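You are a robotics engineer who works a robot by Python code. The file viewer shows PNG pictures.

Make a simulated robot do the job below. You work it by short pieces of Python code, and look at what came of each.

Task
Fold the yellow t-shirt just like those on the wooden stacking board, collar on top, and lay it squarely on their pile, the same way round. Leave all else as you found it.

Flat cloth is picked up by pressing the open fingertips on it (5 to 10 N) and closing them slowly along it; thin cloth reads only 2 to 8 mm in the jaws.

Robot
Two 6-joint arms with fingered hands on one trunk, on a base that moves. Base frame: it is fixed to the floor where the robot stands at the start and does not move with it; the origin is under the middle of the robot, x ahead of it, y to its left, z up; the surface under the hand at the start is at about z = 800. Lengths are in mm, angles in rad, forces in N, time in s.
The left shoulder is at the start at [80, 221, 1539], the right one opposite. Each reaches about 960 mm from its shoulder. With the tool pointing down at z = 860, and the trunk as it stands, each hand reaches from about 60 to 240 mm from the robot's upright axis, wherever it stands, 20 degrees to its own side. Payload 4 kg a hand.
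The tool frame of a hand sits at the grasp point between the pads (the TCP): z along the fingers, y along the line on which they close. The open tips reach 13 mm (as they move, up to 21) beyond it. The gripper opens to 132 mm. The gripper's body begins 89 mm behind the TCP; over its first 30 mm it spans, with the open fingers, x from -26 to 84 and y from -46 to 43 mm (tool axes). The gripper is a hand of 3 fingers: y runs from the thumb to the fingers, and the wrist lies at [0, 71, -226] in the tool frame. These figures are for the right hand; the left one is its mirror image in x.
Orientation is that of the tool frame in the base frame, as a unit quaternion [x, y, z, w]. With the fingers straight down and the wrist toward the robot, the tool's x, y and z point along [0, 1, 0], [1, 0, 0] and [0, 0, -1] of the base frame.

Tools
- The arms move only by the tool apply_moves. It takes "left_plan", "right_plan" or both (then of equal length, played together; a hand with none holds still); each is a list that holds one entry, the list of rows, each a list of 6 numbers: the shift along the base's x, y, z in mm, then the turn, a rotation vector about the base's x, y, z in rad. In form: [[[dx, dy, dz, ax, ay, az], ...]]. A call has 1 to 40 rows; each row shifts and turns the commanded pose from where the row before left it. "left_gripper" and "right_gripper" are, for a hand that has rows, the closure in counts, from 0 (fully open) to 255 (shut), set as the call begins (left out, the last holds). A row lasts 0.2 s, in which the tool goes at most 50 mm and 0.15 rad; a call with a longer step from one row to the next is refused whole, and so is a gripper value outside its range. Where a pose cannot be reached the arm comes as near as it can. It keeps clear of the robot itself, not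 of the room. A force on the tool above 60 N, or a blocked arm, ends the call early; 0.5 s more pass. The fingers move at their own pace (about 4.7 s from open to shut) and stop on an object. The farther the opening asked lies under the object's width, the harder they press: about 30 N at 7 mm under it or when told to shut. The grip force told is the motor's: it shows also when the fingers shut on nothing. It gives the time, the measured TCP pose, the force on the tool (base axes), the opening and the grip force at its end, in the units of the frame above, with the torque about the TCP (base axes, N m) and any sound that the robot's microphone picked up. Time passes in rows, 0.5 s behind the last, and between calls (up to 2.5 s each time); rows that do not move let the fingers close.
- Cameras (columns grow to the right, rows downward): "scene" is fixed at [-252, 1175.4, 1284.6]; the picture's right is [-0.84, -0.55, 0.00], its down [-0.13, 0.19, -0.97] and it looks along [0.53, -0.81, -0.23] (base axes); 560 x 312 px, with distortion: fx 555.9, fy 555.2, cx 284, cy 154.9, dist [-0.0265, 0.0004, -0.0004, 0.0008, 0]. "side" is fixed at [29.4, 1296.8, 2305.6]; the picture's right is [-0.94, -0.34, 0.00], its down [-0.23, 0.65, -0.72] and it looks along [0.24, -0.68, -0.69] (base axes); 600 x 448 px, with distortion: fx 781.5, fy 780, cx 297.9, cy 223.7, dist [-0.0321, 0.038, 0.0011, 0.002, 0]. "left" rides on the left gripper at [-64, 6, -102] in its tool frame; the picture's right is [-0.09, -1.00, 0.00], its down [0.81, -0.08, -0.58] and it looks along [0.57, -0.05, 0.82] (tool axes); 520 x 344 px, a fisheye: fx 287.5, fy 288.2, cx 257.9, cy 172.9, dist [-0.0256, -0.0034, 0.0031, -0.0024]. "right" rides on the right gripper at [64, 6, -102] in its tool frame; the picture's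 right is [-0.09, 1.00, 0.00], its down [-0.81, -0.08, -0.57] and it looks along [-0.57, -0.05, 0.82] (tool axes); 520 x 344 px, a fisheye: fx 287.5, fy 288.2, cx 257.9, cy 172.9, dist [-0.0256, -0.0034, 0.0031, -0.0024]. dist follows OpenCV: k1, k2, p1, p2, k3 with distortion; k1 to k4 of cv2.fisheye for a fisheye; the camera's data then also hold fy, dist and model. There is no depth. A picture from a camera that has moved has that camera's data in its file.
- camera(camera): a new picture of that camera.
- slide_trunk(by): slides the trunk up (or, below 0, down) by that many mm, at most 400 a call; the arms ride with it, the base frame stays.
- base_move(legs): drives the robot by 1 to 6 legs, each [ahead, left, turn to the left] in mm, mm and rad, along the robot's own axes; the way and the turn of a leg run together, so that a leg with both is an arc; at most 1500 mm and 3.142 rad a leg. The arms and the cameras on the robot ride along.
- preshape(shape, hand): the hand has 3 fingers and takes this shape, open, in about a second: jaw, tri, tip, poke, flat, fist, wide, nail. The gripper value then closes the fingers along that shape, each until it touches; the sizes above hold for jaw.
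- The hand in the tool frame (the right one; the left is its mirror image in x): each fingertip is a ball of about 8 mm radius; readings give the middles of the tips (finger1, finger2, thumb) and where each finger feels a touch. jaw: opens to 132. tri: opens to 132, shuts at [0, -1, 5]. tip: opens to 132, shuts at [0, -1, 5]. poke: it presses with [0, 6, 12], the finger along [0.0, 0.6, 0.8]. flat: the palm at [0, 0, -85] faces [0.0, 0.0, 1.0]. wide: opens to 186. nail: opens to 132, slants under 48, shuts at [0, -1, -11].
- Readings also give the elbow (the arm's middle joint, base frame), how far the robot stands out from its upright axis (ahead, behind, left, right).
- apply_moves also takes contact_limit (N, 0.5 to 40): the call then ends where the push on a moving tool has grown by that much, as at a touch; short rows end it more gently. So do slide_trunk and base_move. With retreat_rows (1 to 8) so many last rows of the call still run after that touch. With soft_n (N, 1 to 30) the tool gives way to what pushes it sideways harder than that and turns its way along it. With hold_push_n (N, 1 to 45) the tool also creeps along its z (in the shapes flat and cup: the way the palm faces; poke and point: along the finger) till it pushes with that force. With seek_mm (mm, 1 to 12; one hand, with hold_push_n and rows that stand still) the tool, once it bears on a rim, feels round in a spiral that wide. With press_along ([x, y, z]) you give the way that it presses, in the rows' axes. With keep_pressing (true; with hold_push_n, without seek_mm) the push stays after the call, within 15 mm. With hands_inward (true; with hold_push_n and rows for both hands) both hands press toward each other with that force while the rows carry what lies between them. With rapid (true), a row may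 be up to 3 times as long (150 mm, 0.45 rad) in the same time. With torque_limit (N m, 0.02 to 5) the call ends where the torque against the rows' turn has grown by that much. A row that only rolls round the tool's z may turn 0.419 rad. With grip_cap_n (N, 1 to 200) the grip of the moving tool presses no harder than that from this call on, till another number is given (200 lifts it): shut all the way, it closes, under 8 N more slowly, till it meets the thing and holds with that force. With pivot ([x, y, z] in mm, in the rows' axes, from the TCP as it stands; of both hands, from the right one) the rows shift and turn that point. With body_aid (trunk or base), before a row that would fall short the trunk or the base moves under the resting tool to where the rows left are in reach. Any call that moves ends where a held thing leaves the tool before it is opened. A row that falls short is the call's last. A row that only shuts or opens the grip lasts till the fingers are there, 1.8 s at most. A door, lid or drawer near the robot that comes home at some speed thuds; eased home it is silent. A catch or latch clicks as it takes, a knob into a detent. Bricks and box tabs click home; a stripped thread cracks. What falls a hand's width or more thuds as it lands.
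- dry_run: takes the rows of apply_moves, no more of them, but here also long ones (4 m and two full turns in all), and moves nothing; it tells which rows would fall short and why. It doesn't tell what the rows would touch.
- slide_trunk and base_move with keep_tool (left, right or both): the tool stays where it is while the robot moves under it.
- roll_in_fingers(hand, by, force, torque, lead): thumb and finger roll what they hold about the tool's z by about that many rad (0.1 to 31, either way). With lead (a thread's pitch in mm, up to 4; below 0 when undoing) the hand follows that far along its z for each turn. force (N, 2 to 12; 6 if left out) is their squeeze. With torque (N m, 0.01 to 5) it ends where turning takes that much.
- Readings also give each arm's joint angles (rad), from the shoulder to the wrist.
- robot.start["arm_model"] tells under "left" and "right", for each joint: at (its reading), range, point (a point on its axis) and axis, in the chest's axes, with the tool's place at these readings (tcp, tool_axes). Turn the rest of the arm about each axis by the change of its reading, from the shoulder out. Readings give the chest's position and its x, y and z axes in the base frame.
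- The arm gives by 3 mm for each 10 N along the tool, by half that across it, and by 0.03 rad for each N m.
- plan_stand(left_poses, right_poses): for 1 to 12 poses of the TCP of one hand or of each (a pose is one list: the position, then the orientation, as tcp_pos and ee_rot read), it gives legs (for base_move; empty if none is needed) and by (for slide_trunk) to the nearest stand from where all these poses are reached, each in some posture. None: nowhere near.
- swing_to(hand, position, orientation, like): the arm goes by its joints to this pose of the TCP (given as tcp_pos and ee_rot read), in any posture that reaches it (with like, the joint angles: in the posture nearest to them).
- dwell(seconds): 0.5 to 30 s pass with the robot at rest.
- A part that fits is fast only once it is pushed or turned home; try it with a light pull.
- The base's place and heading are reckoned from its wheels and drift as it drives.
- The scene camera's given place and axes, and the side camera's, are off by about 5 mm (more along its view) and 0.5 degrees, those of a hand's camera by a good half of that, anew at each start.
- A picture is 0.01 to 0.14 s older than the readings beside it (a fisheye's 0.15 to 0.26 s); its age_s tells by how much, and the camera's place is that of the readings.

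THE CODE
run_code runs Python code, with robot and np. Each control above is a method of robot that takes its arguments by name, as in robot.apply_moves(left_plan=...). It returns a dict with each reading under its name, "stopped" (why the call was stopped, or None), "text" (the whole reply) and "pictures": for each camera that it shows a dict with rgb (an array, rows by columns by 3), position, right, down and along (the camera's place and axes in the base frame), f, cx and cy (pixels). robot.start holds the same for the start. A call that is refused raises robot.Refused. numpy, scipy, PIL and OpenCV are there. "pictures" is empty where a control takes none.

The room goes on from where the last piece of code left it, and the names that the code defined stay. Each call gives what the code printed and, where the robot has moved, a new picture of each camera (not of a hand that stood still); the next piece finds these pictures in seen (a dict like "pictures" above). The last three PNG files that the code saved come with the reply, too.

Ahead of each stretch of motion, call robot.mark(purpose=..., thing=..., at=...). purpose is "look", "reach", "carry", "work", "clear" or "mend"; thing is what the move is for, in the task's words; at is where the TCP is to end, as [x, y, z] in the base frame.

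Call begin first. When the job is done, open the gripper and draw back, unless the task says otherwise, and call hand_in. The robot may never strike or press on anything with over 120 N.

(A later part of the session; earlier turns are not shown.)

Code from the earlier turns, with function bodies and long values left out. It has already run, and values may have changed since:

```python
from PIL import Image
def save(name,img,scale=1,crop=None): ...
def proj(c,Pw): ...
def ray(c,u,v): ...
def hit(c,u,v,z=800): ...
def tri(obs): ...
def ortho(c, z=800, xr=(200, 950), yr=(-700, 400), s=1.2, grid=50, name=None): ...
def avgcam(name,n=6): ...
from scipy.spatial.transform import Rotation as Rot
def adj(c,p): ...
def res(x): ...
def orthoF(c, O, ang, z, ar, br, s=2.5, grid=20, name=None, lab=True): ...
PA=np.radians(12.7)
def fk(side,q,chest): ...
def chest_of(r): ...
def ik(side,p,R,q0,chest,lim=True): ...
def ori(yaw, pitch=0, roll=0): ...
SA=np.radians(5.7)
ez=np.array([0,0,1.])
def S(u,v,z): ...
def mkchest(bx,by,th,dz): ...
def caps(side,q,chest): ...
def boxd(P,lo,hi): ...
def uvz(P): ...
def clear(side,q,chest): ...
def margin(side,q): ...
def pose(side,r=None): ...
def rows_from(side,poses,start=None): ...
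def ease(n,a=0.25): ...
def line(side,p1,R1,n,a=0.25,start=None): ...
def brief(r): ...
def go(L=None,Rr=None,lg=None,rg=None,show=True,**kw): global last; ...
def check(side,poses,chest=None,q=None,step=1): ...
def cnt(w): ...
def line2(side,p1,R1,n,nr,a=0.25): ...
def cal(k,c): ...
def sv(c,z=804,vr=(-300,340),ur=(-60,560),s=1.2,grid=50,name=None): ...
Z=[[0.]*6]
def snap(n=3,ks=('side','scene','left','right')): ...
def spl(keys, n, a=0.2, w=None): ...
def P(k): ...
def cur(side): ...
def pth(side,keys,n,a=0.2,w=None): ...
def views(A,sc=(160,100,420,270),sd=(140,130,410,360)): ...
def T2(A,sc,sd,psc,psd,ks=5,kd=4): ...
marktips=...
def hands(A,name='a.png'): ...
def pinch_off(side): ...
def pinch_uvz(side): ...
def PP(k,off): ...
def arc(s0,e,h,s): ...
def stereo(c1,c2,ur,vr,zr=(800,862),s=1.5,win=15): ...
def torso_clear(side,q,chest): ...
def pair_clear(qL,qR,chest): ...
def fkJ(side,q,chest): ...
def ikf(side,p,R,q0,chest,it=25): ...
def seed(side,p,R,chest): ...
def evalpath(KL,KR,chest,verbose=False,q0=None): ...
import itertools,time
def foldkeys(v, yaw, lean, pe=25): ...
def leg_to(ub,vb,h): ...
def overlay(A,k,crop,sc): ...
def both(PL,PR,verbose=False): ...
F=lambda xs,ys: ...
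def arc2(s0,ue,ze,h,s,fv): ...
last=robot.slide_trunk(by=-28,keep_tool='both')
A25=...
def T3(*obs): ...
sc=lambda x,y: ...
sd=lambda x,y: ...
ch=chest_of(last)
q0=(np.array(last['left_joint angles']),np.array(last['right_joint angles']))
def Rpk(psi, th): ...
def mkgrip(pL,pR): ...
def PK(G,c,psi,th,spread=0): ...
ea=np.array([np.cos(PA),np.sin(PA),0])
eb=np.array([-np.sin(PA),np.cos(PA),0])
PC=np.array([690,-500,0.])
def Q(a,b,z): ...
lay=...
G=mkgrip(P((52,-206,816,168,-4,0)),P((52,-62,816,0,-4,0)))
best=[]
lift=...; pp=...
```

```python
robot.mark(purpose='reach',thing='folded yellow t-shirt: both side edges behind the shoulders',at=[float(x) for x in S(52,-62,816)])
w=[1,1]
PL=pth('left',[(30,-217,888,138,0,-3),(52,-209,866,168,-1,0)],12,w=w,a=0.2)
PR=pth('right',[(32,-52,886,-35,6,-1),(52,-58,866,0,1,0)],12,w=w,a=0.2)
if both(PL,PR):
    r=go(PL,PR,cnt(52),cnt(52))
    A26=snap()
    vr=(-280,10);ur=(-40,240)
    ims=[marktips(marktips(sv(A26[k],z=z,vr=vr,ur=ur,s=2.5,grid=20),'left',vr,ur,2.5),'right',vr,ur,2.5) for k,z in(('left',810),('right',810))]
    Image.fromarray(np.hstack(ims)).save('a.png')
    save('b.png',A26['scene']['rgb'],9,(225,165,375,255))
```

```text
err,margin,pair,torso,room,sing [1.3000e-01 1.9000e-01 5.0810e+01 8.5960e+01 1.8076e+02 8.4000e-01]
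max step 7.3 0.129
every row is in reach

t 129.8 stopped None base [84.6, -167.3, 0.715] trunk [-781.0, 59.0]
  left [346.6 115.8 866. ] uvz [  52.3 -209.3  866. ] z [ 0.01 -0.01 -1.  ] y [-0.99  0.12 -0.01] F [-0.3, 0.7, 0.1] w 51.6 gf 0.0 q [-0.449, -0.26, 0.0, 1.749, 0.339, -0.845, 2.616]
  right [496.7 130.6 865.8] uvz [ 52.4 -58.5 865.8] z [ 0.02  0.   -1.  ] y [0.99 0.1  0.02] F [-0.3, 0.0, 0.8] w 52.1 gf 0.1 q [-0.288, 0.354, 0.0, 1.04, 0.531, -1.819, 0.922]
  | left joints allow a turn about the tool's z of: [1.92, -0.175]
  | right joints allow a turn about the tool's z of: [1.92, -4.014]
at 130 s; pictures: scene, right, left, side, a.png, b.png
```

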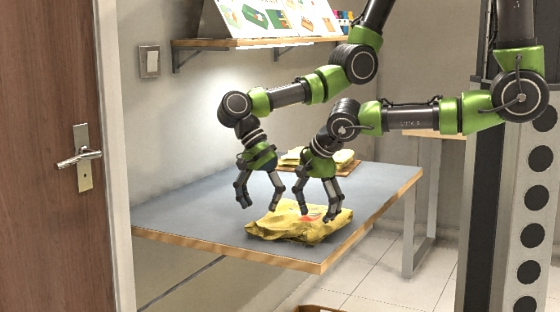

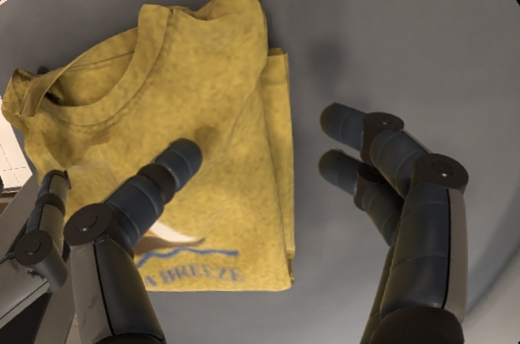

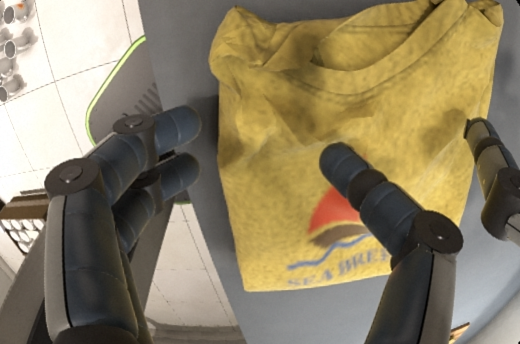

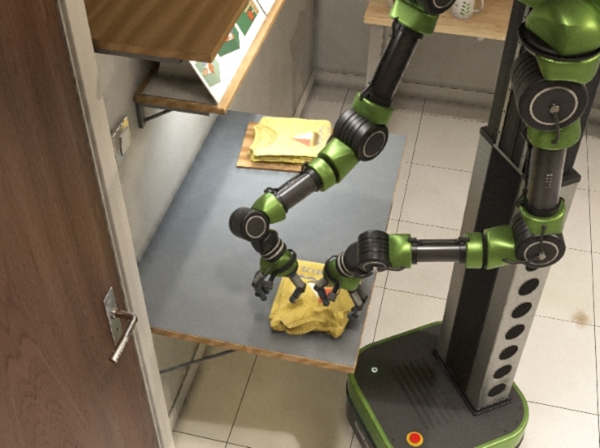

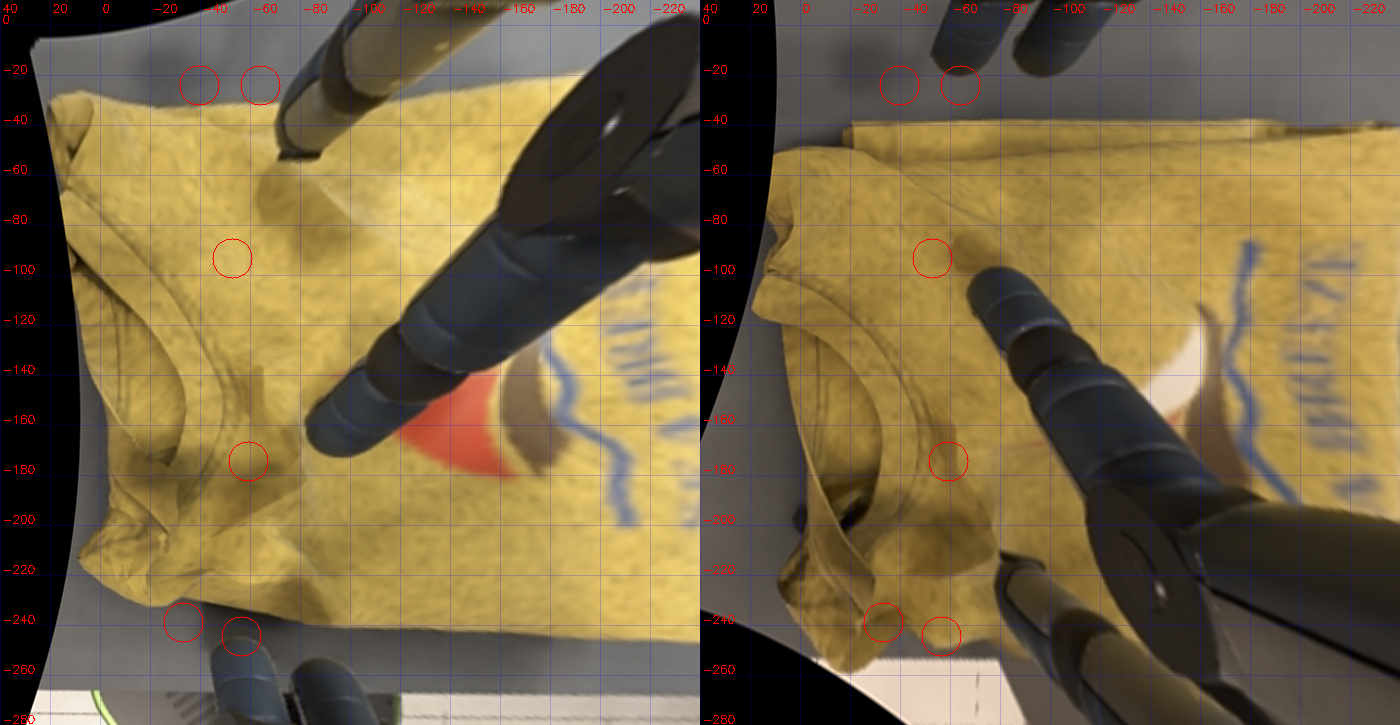

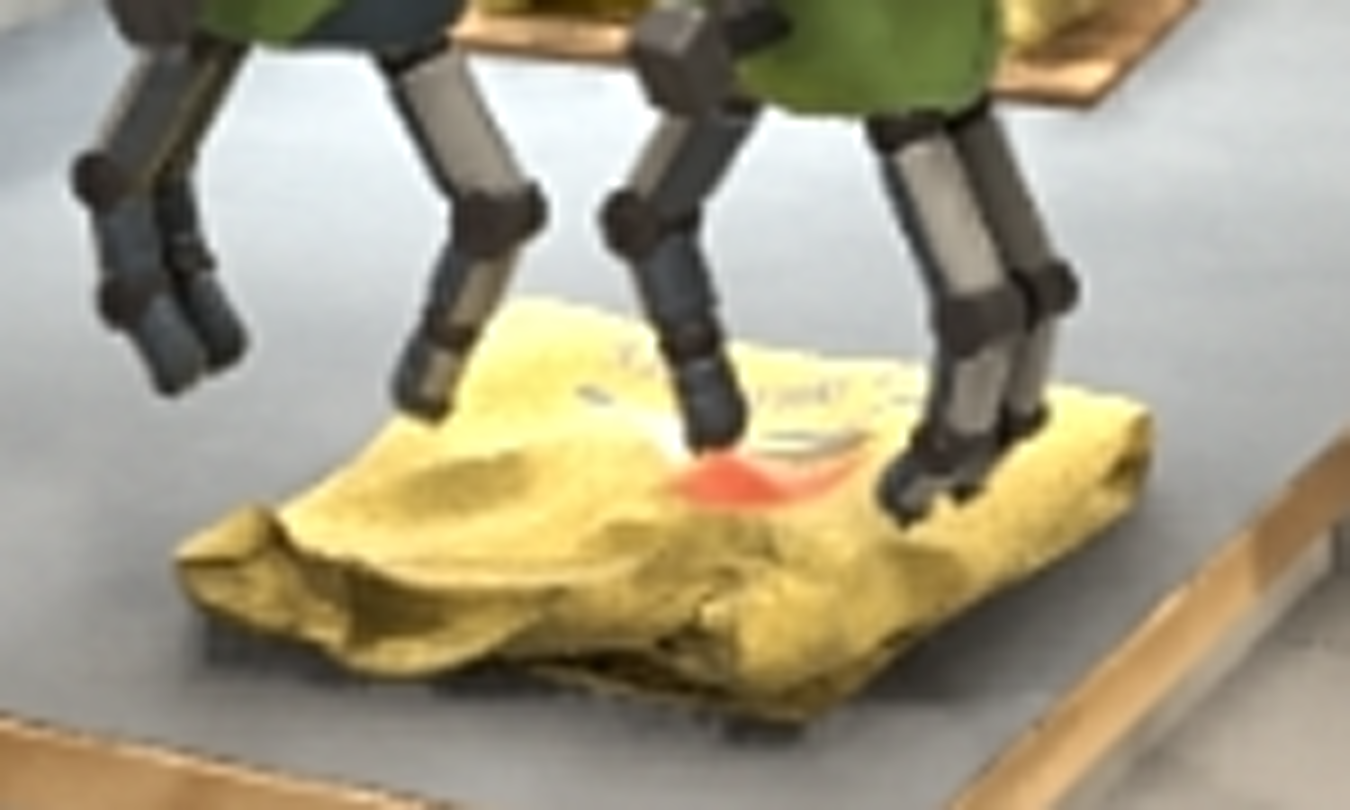

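```python
import inspect
brief(last)
A=snap()
views(A)
```

```text
t 129.8 stopped None base [84.6, -167.3, 0.715] trunk [-781.0, 59.0]
  left [346.6 115.8 866. ] uvz [  52.3 -209.3  866. ] z [ 0.01 -0.01 -1.  ] y [-0.99  0.12 -0.01] F [-0.3, 0.7, 0.1] w 51.6 gf 0.0 q [-0.449, -0.26, 0.0, 1.749, 0.339, -0.845, 2.616]
  right [496.7 130.6 865.8] uvz [ 52.4 -58.5 865.8] z [ 0.02  0.   -1.  ] y [0.99 0.1  0.02] F [-0.3, 0.0, 0.8] w 52.1 gf 0.1 q [-0.288, 0.354, 0.0, 1.04, 0.531, -1.819, 0.922]
  | left joints allow a turn about the tool's z of: [1.92, -0.175]
  | right joints allow a turn about the tool's z of: [1.92, -4.014]
at 130 s; pictures: b.png, c.png
```

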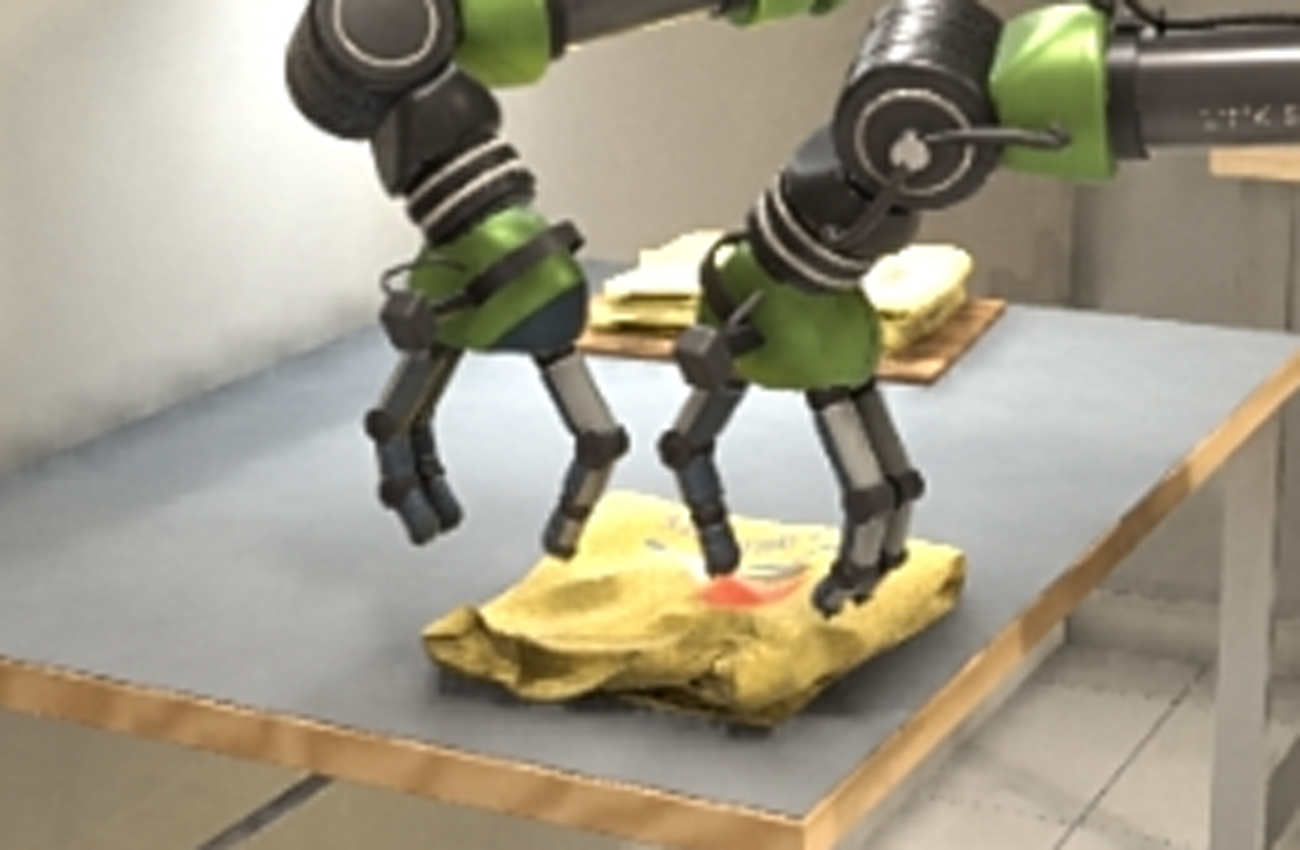

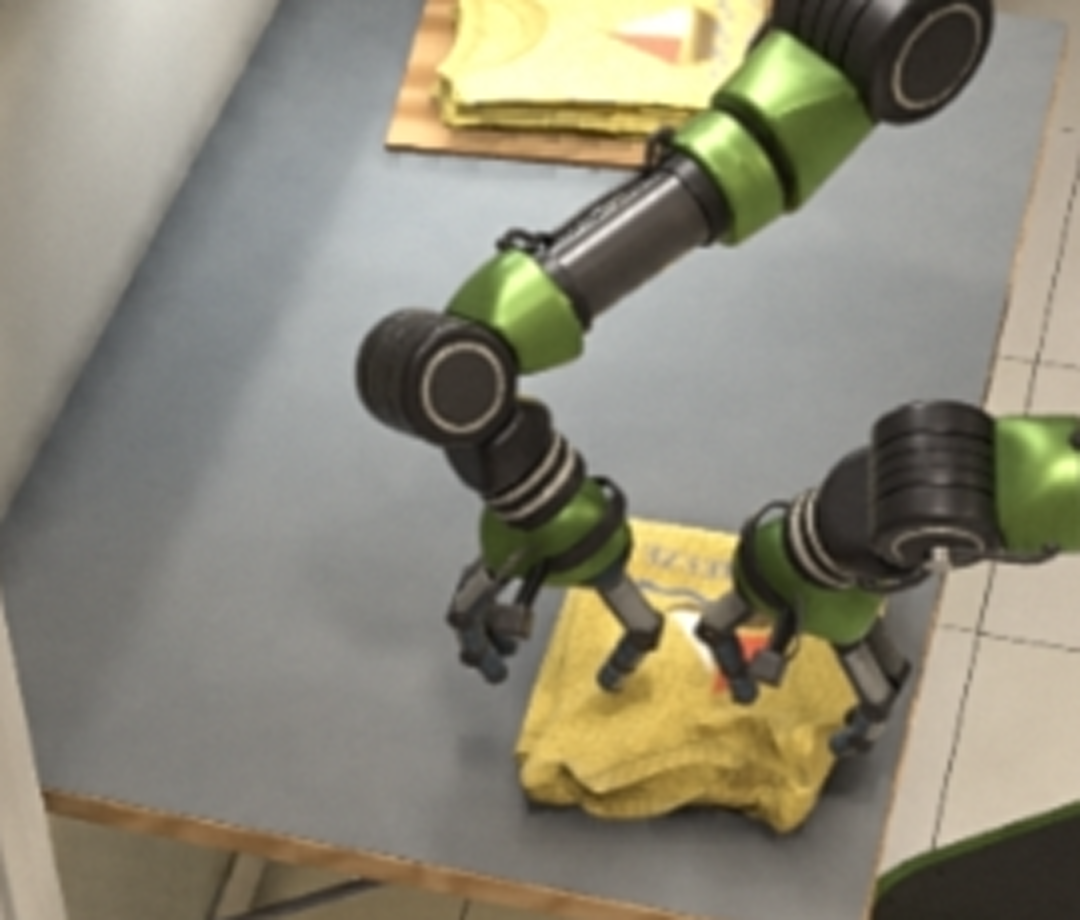

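```python
hands(A,'a.png')
vr=(-280,20);ur=(-50,250);s=2.5
ims=[]
for side in ['left','right']:
    im=sv(A[side],812,vr,ur,s,20)
    marktips(im,'left',vr,ur,s);marktips(im,'right',vr,ur,s)
    ims.append(im)
Image.fromarray(np.hstack(ims)).save('b.png')
print(last['text'])
```

```text
clock: 129.8
left_tcp_pos: [346.6, 115.8, 866.0]
left_ee_rot: [-0.665, 0.747, -0.007, 0.001]
left_force: [-0.3, 0.7, 0.1]
left_ft_torque: [-0.11, -0.05, -0.02]
left_grip_width: 51.6
left_gripper_force: 0.0
left_shape: jaw
left_fingertips: [[-12.1, 33.1, 5.3], [11.9, 33.6, 4.8], [-0.5, -35.4, 3.6]]
left_joint angles: [-0.449, -0.26, 0.0, 1.749, 0.339, -0.845, 2.616]
left_elbow: [-53.0, 35.0, 1157.0]
right_tcp_pos: [496.7, 130.6, 865.8]
right_ee_rot: [0.67, 0.742, 0.008, 0.007]
right_force: [-0.3, 0.0, 0.8]
right_ft_torque: [-0.01, -0.07, 0.0]
right_grip_width: 52.1
right_gripper_force: 0.1
right_shape: jaw
right_fingertips: [[12.6, 34.2, 4.9], [-11.9, 34.0, 5.5], [-0.5, -35.0, 4.1]]
right_joint angles: [-0.288, 0.354, 0.0, 1.04, 0.531, -1.819, 0.922]
right_elbow: [383.0, -143.0, 1191.0]
left joints allow a turn about the tool's z of: [1.92, -0.175]
right joints allow a turn about the tool's z of: [1.92, -4.014]
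trunk travel left (down, up): [-781.0, 59.0]
robot x, y, heading: [84.6, -167.3, 0.715]
stands out: [620.0, 290.0, 320.0, 310.0]
chest position: [90.8, -166.4, 1529.1]
chest axes: [[0.7545, 0.6563, -0.0018], [-0.6563, 0.7545, -0.0002], [0.0012, 0.0013, 1.0]]
at 130 s; pictures: a.png, b.png
```

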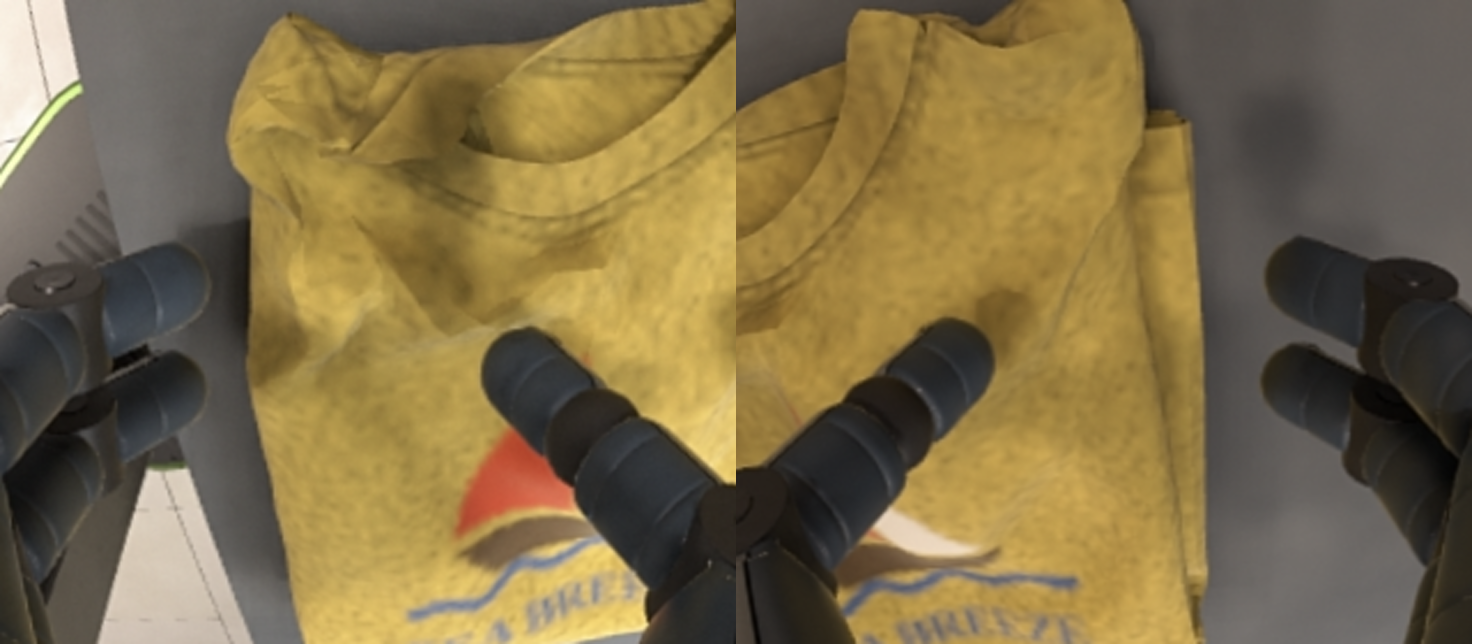

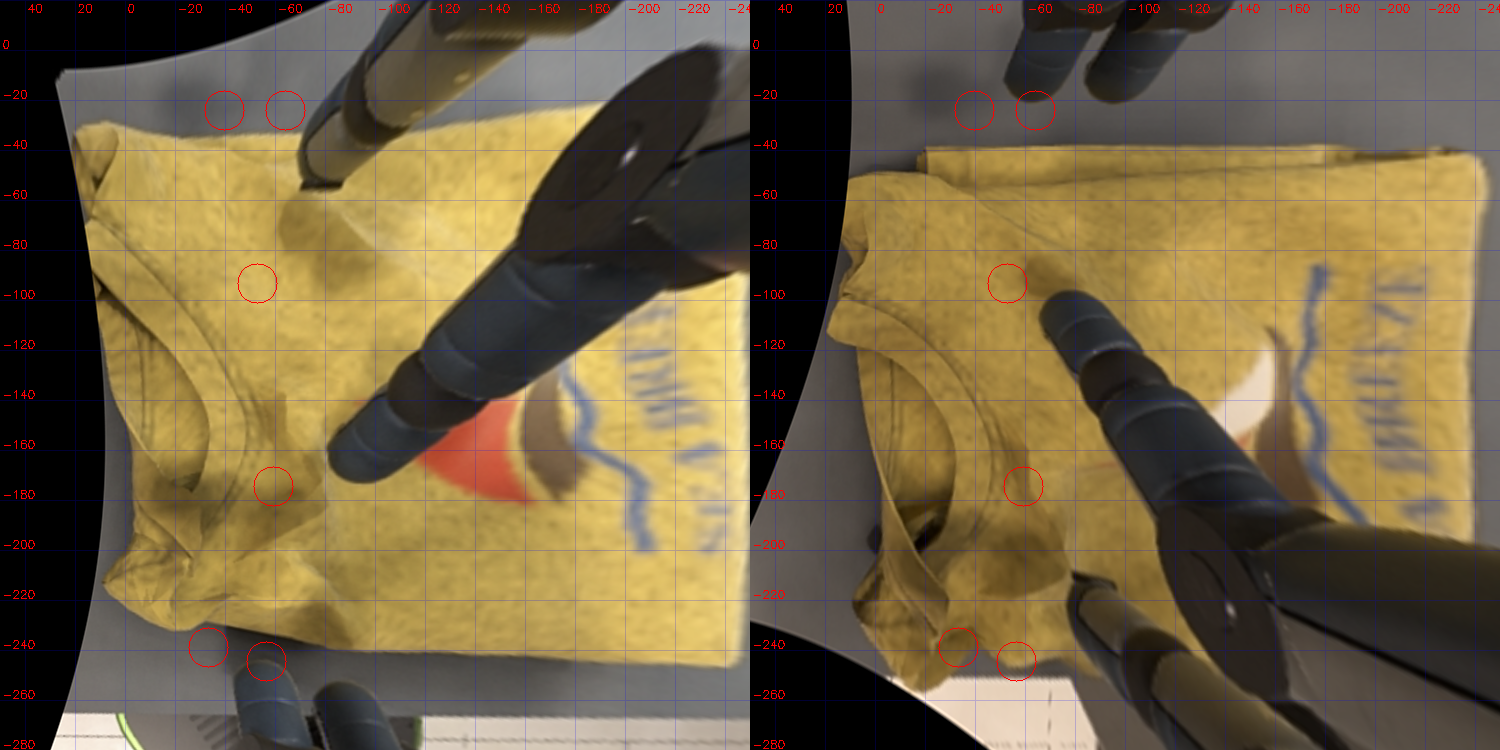

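```python
def tipsat(side,k):
    p,R=P(k);return np.array([uvz(p+R@np.array(t)) for t in last[side+'_fingertips']]).round(1)
kL=(55,-210.5,820,168,-6,0);kR=(53,-62,820,0,-6,0)
print(tipsat('left',kL));print(tipsat('right',kR))
PL=pth('left',[kL],5,0.3);PR=pth('right',[kR],5,0.3)
ok=both(PL,PR)
if ok:
    robot.mark(purpose='reach',thing='folded yellow t-shirt (side edges)',at=[float(x) for x in S(55,-210.5,815)])
    go(PL,PR)
    for s_ in ['left','right']:
        p,R=pose(s_);print(s_,np.array([uvz(p+R@np.array(t)) for t in last[s_+'_fingertips']]).round(1).tolist())
    print([l for l in last['text'].split('\n') if 'touch' in l or 'feel' in l])
    A=snap();hands(A);views(A)
```

```text
[[  36.4 -239.6  811.3]
 [  59.8 -245.2  811.7]
 [  61.9 -175.6  820.1]]
[[ 40.4 -28.5 811.6]
 [ 64.9 -28.8 811. ]
 [ 53.5 -97.2 819.6]]
err,margin,pair,torso,room,sing [1.4000e-01 2.0000e-01 5.1570e+01 8.9960e+01 1.6061e+02 6.2000e-01]
max step 12.6 0.034
every row is in reach

t 131.3 stopped None base [84.6, -167.3, 0.715] trunk [-781.0, 59.0]
  left [345.8 112.9 820. ] uvz [  55.1 -210.4  820. ] z [ 0.1  -0.   -0.99] y [-0.99  0.11 -0.1 ] F [0.8, 0.0, 0.8] w 51.8 gf 0.0 q [-0.443, -0.276, 0.0, 1.6, 0.473, -0.613, 2.466]
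  right [493.7 130.4 820.5] uvz [ 52.4 -61.5 820.5] z [-0.11 -0.01 -0.99] y [ 0.99  0.09 -0.11] F [0.2, 0.8, 0.8] w 52.1 gf 0.0 q [-0.246, 0.531, 0.0, 0.579, 0.588, -1.676, 0.754]
  | left joints allow a turn about the tool's z of: [5.934, -0.175]
  | right joints allow a turn about the tool's z of: [2.094, -0.349]
left [[36.4, -239.6, 811.5], [59.8, -245.1, 811.7], [62.0, -175.5, 820.0]]
right [[39.9, -28.0, 812.0], [64.4, -28.4, 811.3], [52.7, -96.7, 820.2]]
[]
at 132 s; pictures: scene, right, left, side, a.png, b.png, c.png
```

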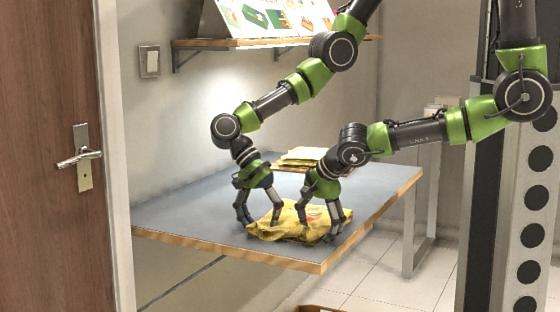

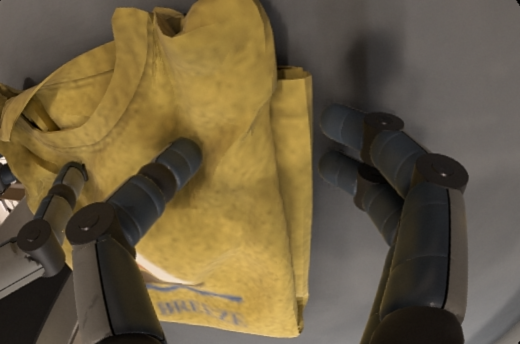

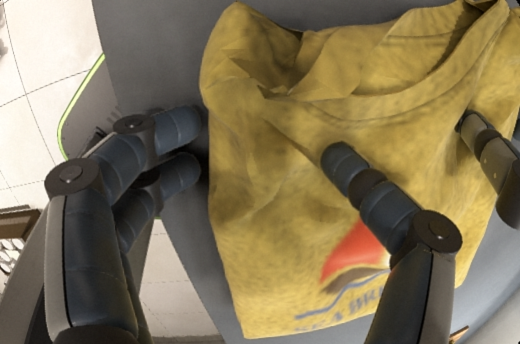

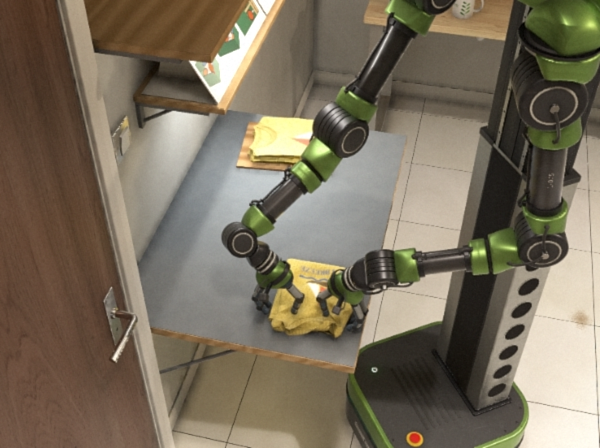

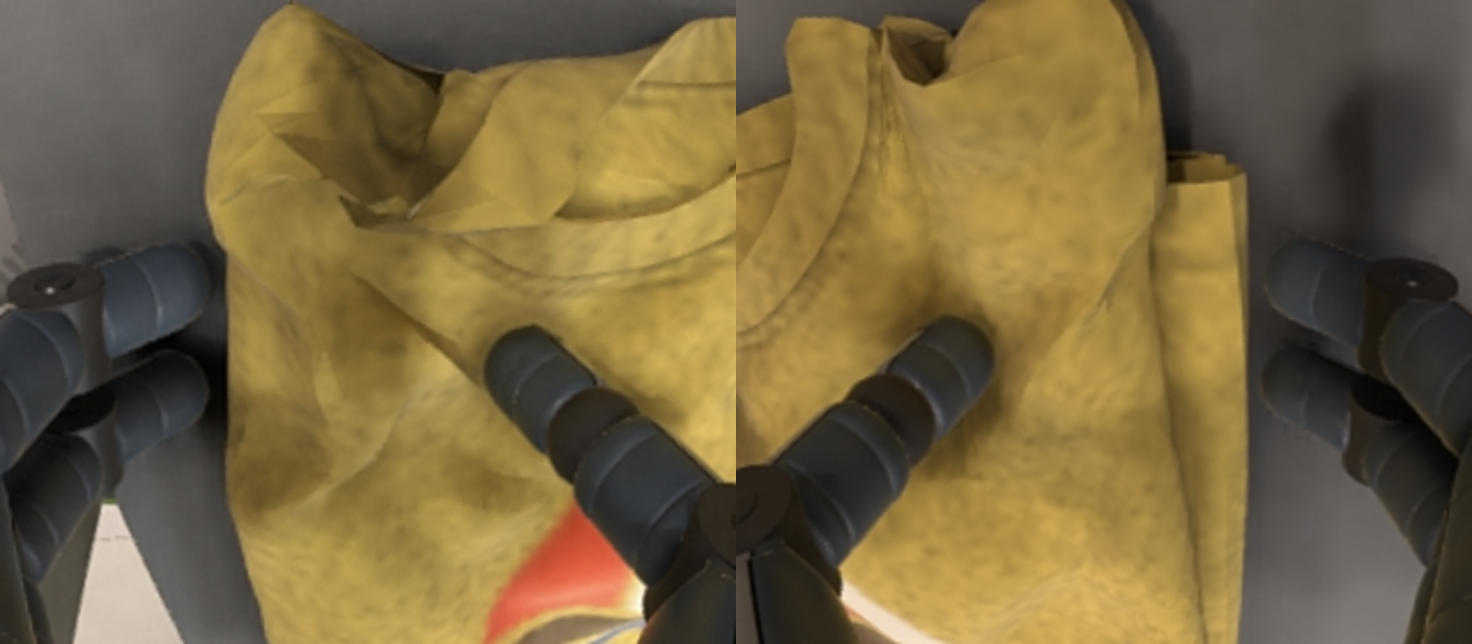

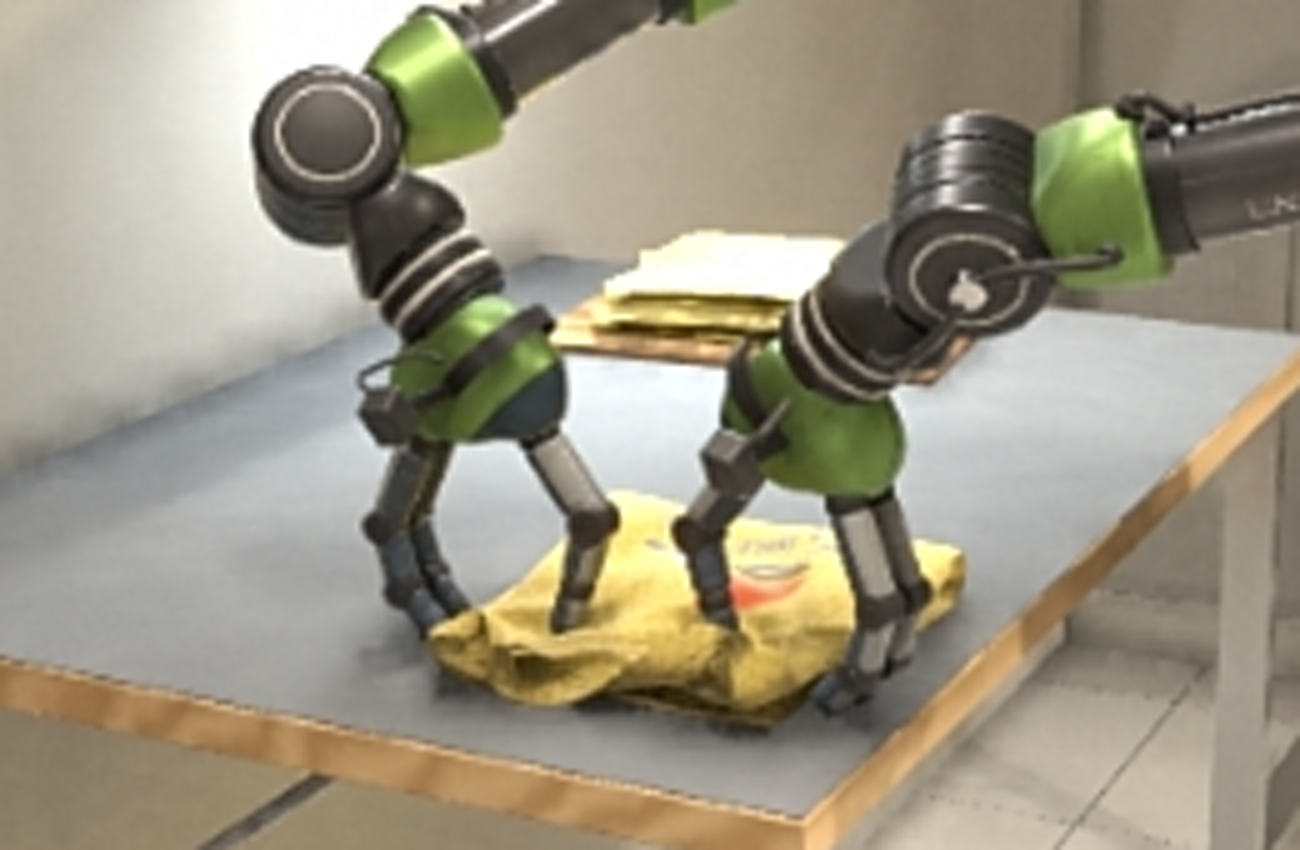

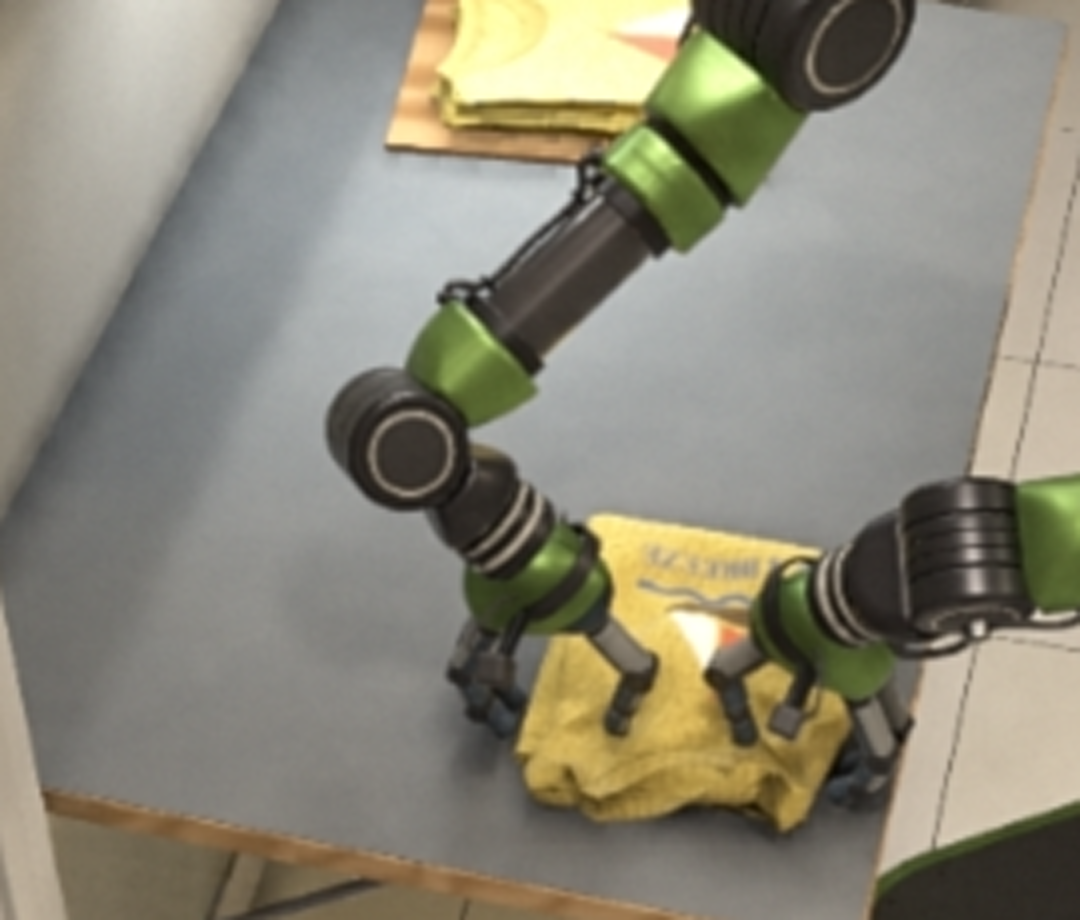

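```python
PL=pth('left',[(55,-210.5,817,168,-3,0)],4,0.3);PR=pth('right',[(52.5,-62,817,0,-3,0)],4,0.3)
go(PL,PR,hold_push_n=6)
for s_ in ['left','right']:
    p,R=pose(s_);print(s_,np.array([uvz(p+R@np.array(t)) for t in last[s_+'_fingertips']]).round(1).tolist())
lo=[min(uvz(pose(s_)[0]+pose(s_)[1]@np.array(t))[2] for t in last[s_+'_fingertips'][:2]) for s_ in ['left','right']]
print(lo)
if max(lo)<810.5:
    go(Z*9,Z*9,255,255,hold_push_n=6)
    for s_ in ['left','right']:
        p,R=pose(s_);print(s_,np.array([uvz(p+R@np.array(t)) for t in last[s_+'_fingertips']]).round(1).tolist())
A=snap();hands(A);views(A)
```

```text
t 133.6 stopped None base [84.6, -167.3, 0.715] trunk [-781.0, 59.0]
  left [346.8 113.1 817.8] uvz [  55.  -209.4  817.8] z [ 0.06 -0.01 -1.  ] y [-0.99  0.11 -0.07] F [-0.3, 0.5, 7.3] w 51.4 gf 0.1 q [-0.447, -0.251, 0.0, 1.583, 0.433, -0.649, 2.51]
  right [492.6 130.2 818. ] uvz [ 52.4 -62.6 818. ] z [-0.06 -0.01 -1.  ] y [ 0.99  0.1  -0.06] F [0.4, 0.7, 7.8] w 51.6 gf 0.0 q [-0.265, 0.494, 0.0, 0.644, 0.559, -1.663, 0.78]
  | left joints allow a turn about the tool's z of: [5.934, -0.175]
  | right joints allow a turn about the tool's z of: [1.92, -0.524]
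left [[36.4, -238.9, 810.4], [59.7, -244.4, 810.8], [61.8, -174.5, 816.5]]
right [[39.7, -28.8, 811.0], [64.2, -29.0, 810.5], [53.1, -97.8, 816.0]]
[np.float64(810.3653626617707), np.float64(810.5136756705355)]
at 134 s; pictures: scene, side, a.png, b.png, c.png
```

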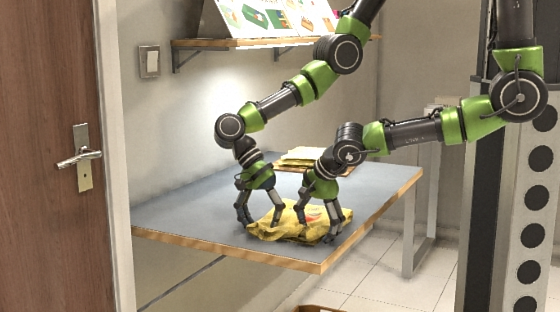

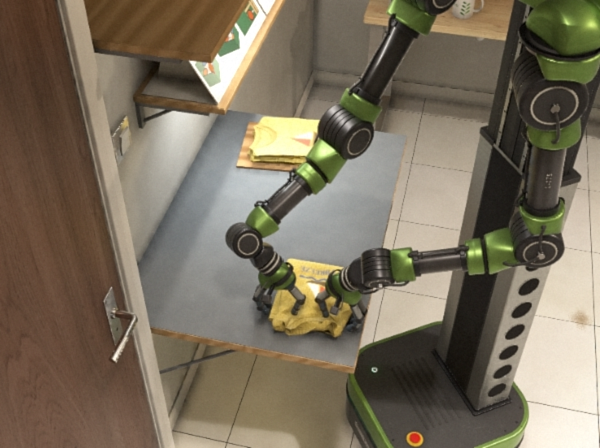

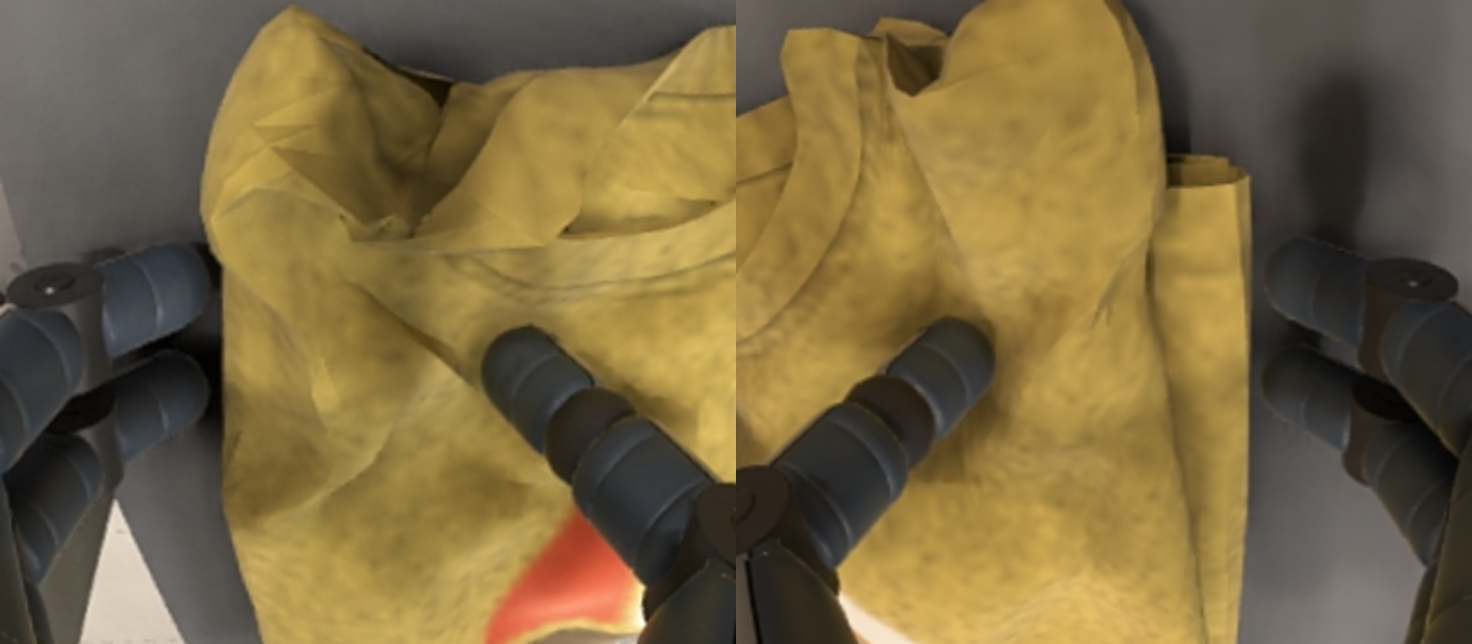

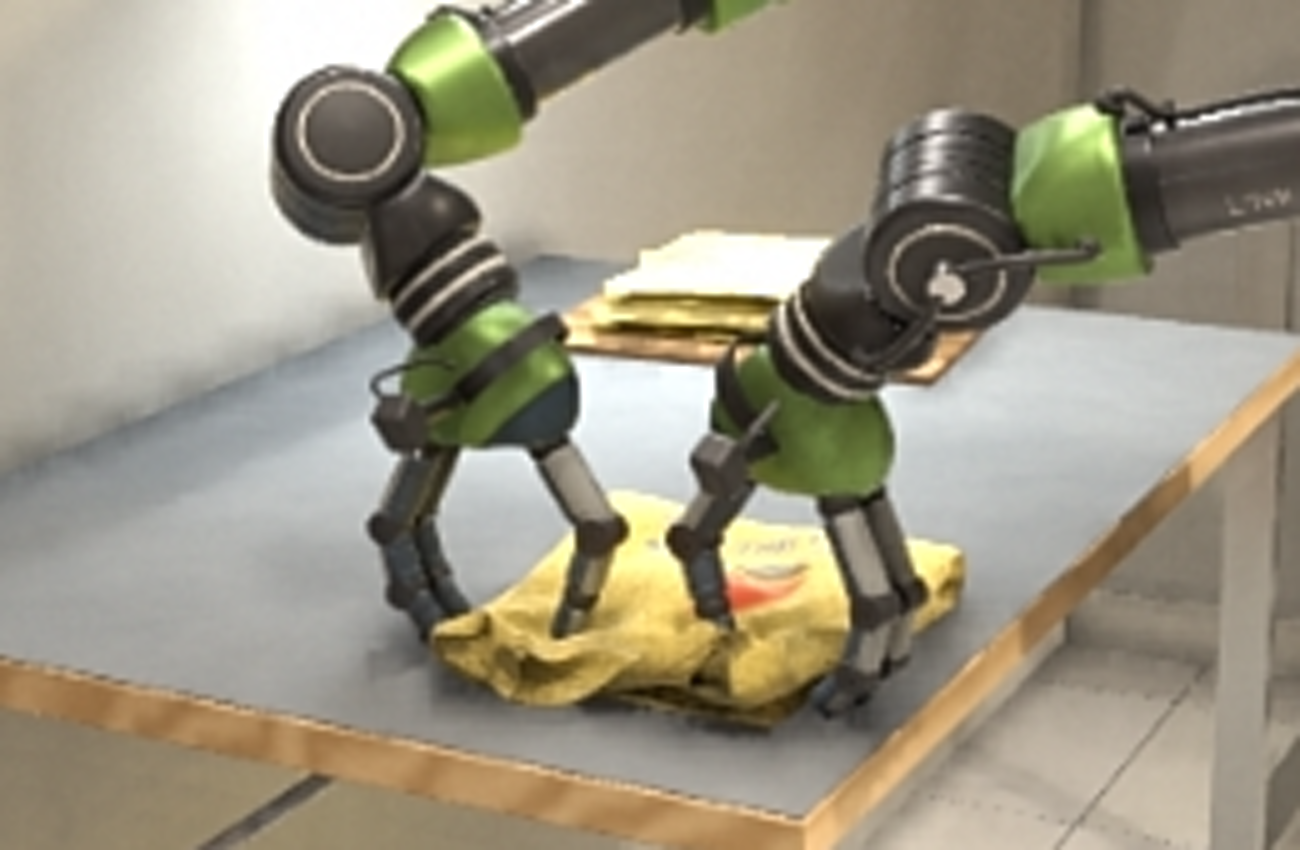

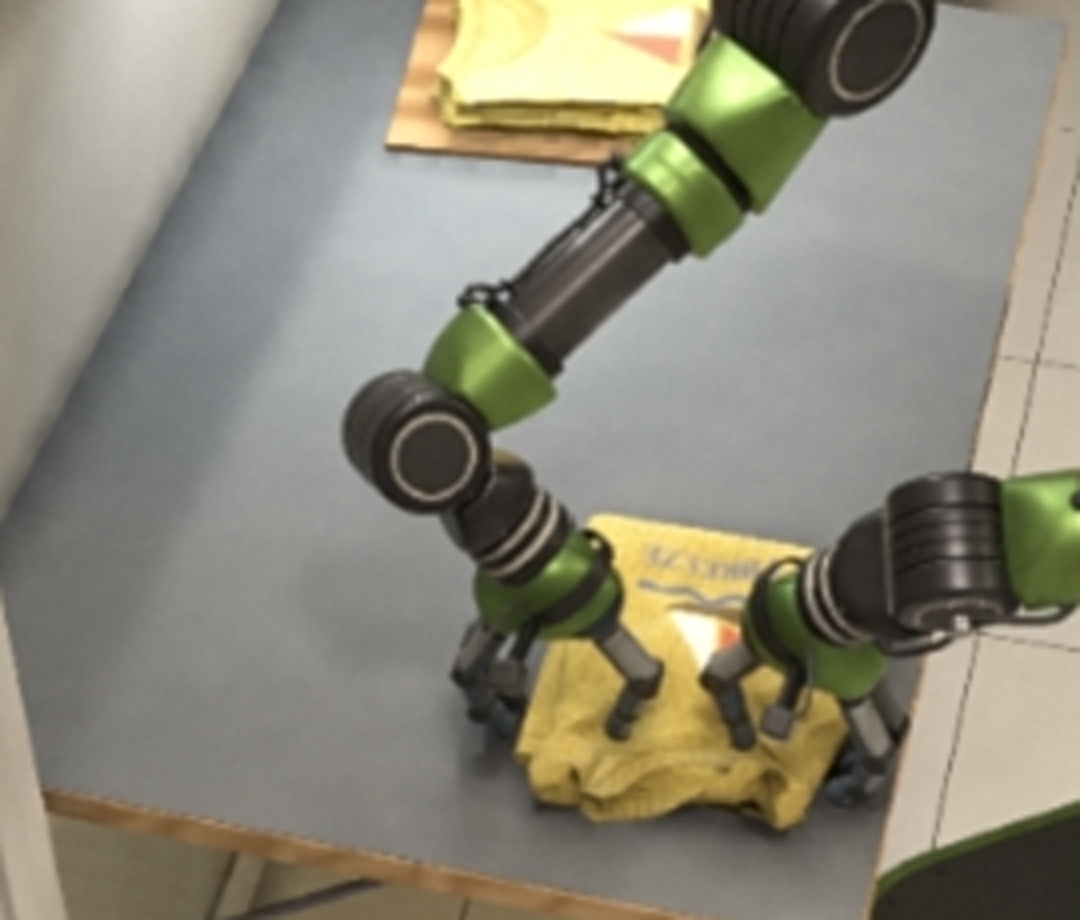

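```python
print([l for l in last['text'].split('\n') if 'touch' in l or 'feel' in l])
go(Z*9,Z*9,255,255,hold_push_n=6)
for s_ in ['left','right']:
    p,R=pose(s_);print(s_,np.array([uvz(p+R@np.array(t)) for t in last[s_+'_fingertips']]).round(1).tolist())
print([l for l in last['text'].split('\n') if 'touch' in l or 'feel' in l])
A=snap();hands(A);views(A)
```

```text
[]
t 139.1 stopped None base [84.6, -167.3, 0.715] trunk [-781.0, 59.0]
  left [349.1 112.7 817.2] uvz [  55.6 -207.1  817.2] z [ 0.07 -0.01 -1.  ] y [-0.99  0.11 -0.07] F [3.4, -0.9, 6.6] w 13.4 gf 30.0 q [-0.45, -0.246, 0.0, 1.576, 0.433, -0.648, 2.512]
  right [491.5 129.2 817.2] uvz [ 53.3 -63.8 817.2] z [-0.06 -0.01 -1.  ] y [ 0.99  0.1  -0.06] F [-3.5, 0.3, 6.0] w 13.7 gf 30.5 q [-0.267, 0.489, 0.0, 0.651, 0.559, -1.665, 0.782]
  | left joints allow a turn about the tool's z of: [5.934, -0.175]
  | right joints allow a turn about the tool's z of: [1.92, -0.698]
left [[44.8, -200.0, 816.2], [68.8, -204.0, 815.7], [60.9, -181.5, 817.0]]
right [[41.4, -68.8, 815.0], [64.8, -67.2, 816.4], [53.5, -88.8, 816.9]]
[]
at 141 s; pictures: scene, right, left, side, a.png, b.png, c.png
```

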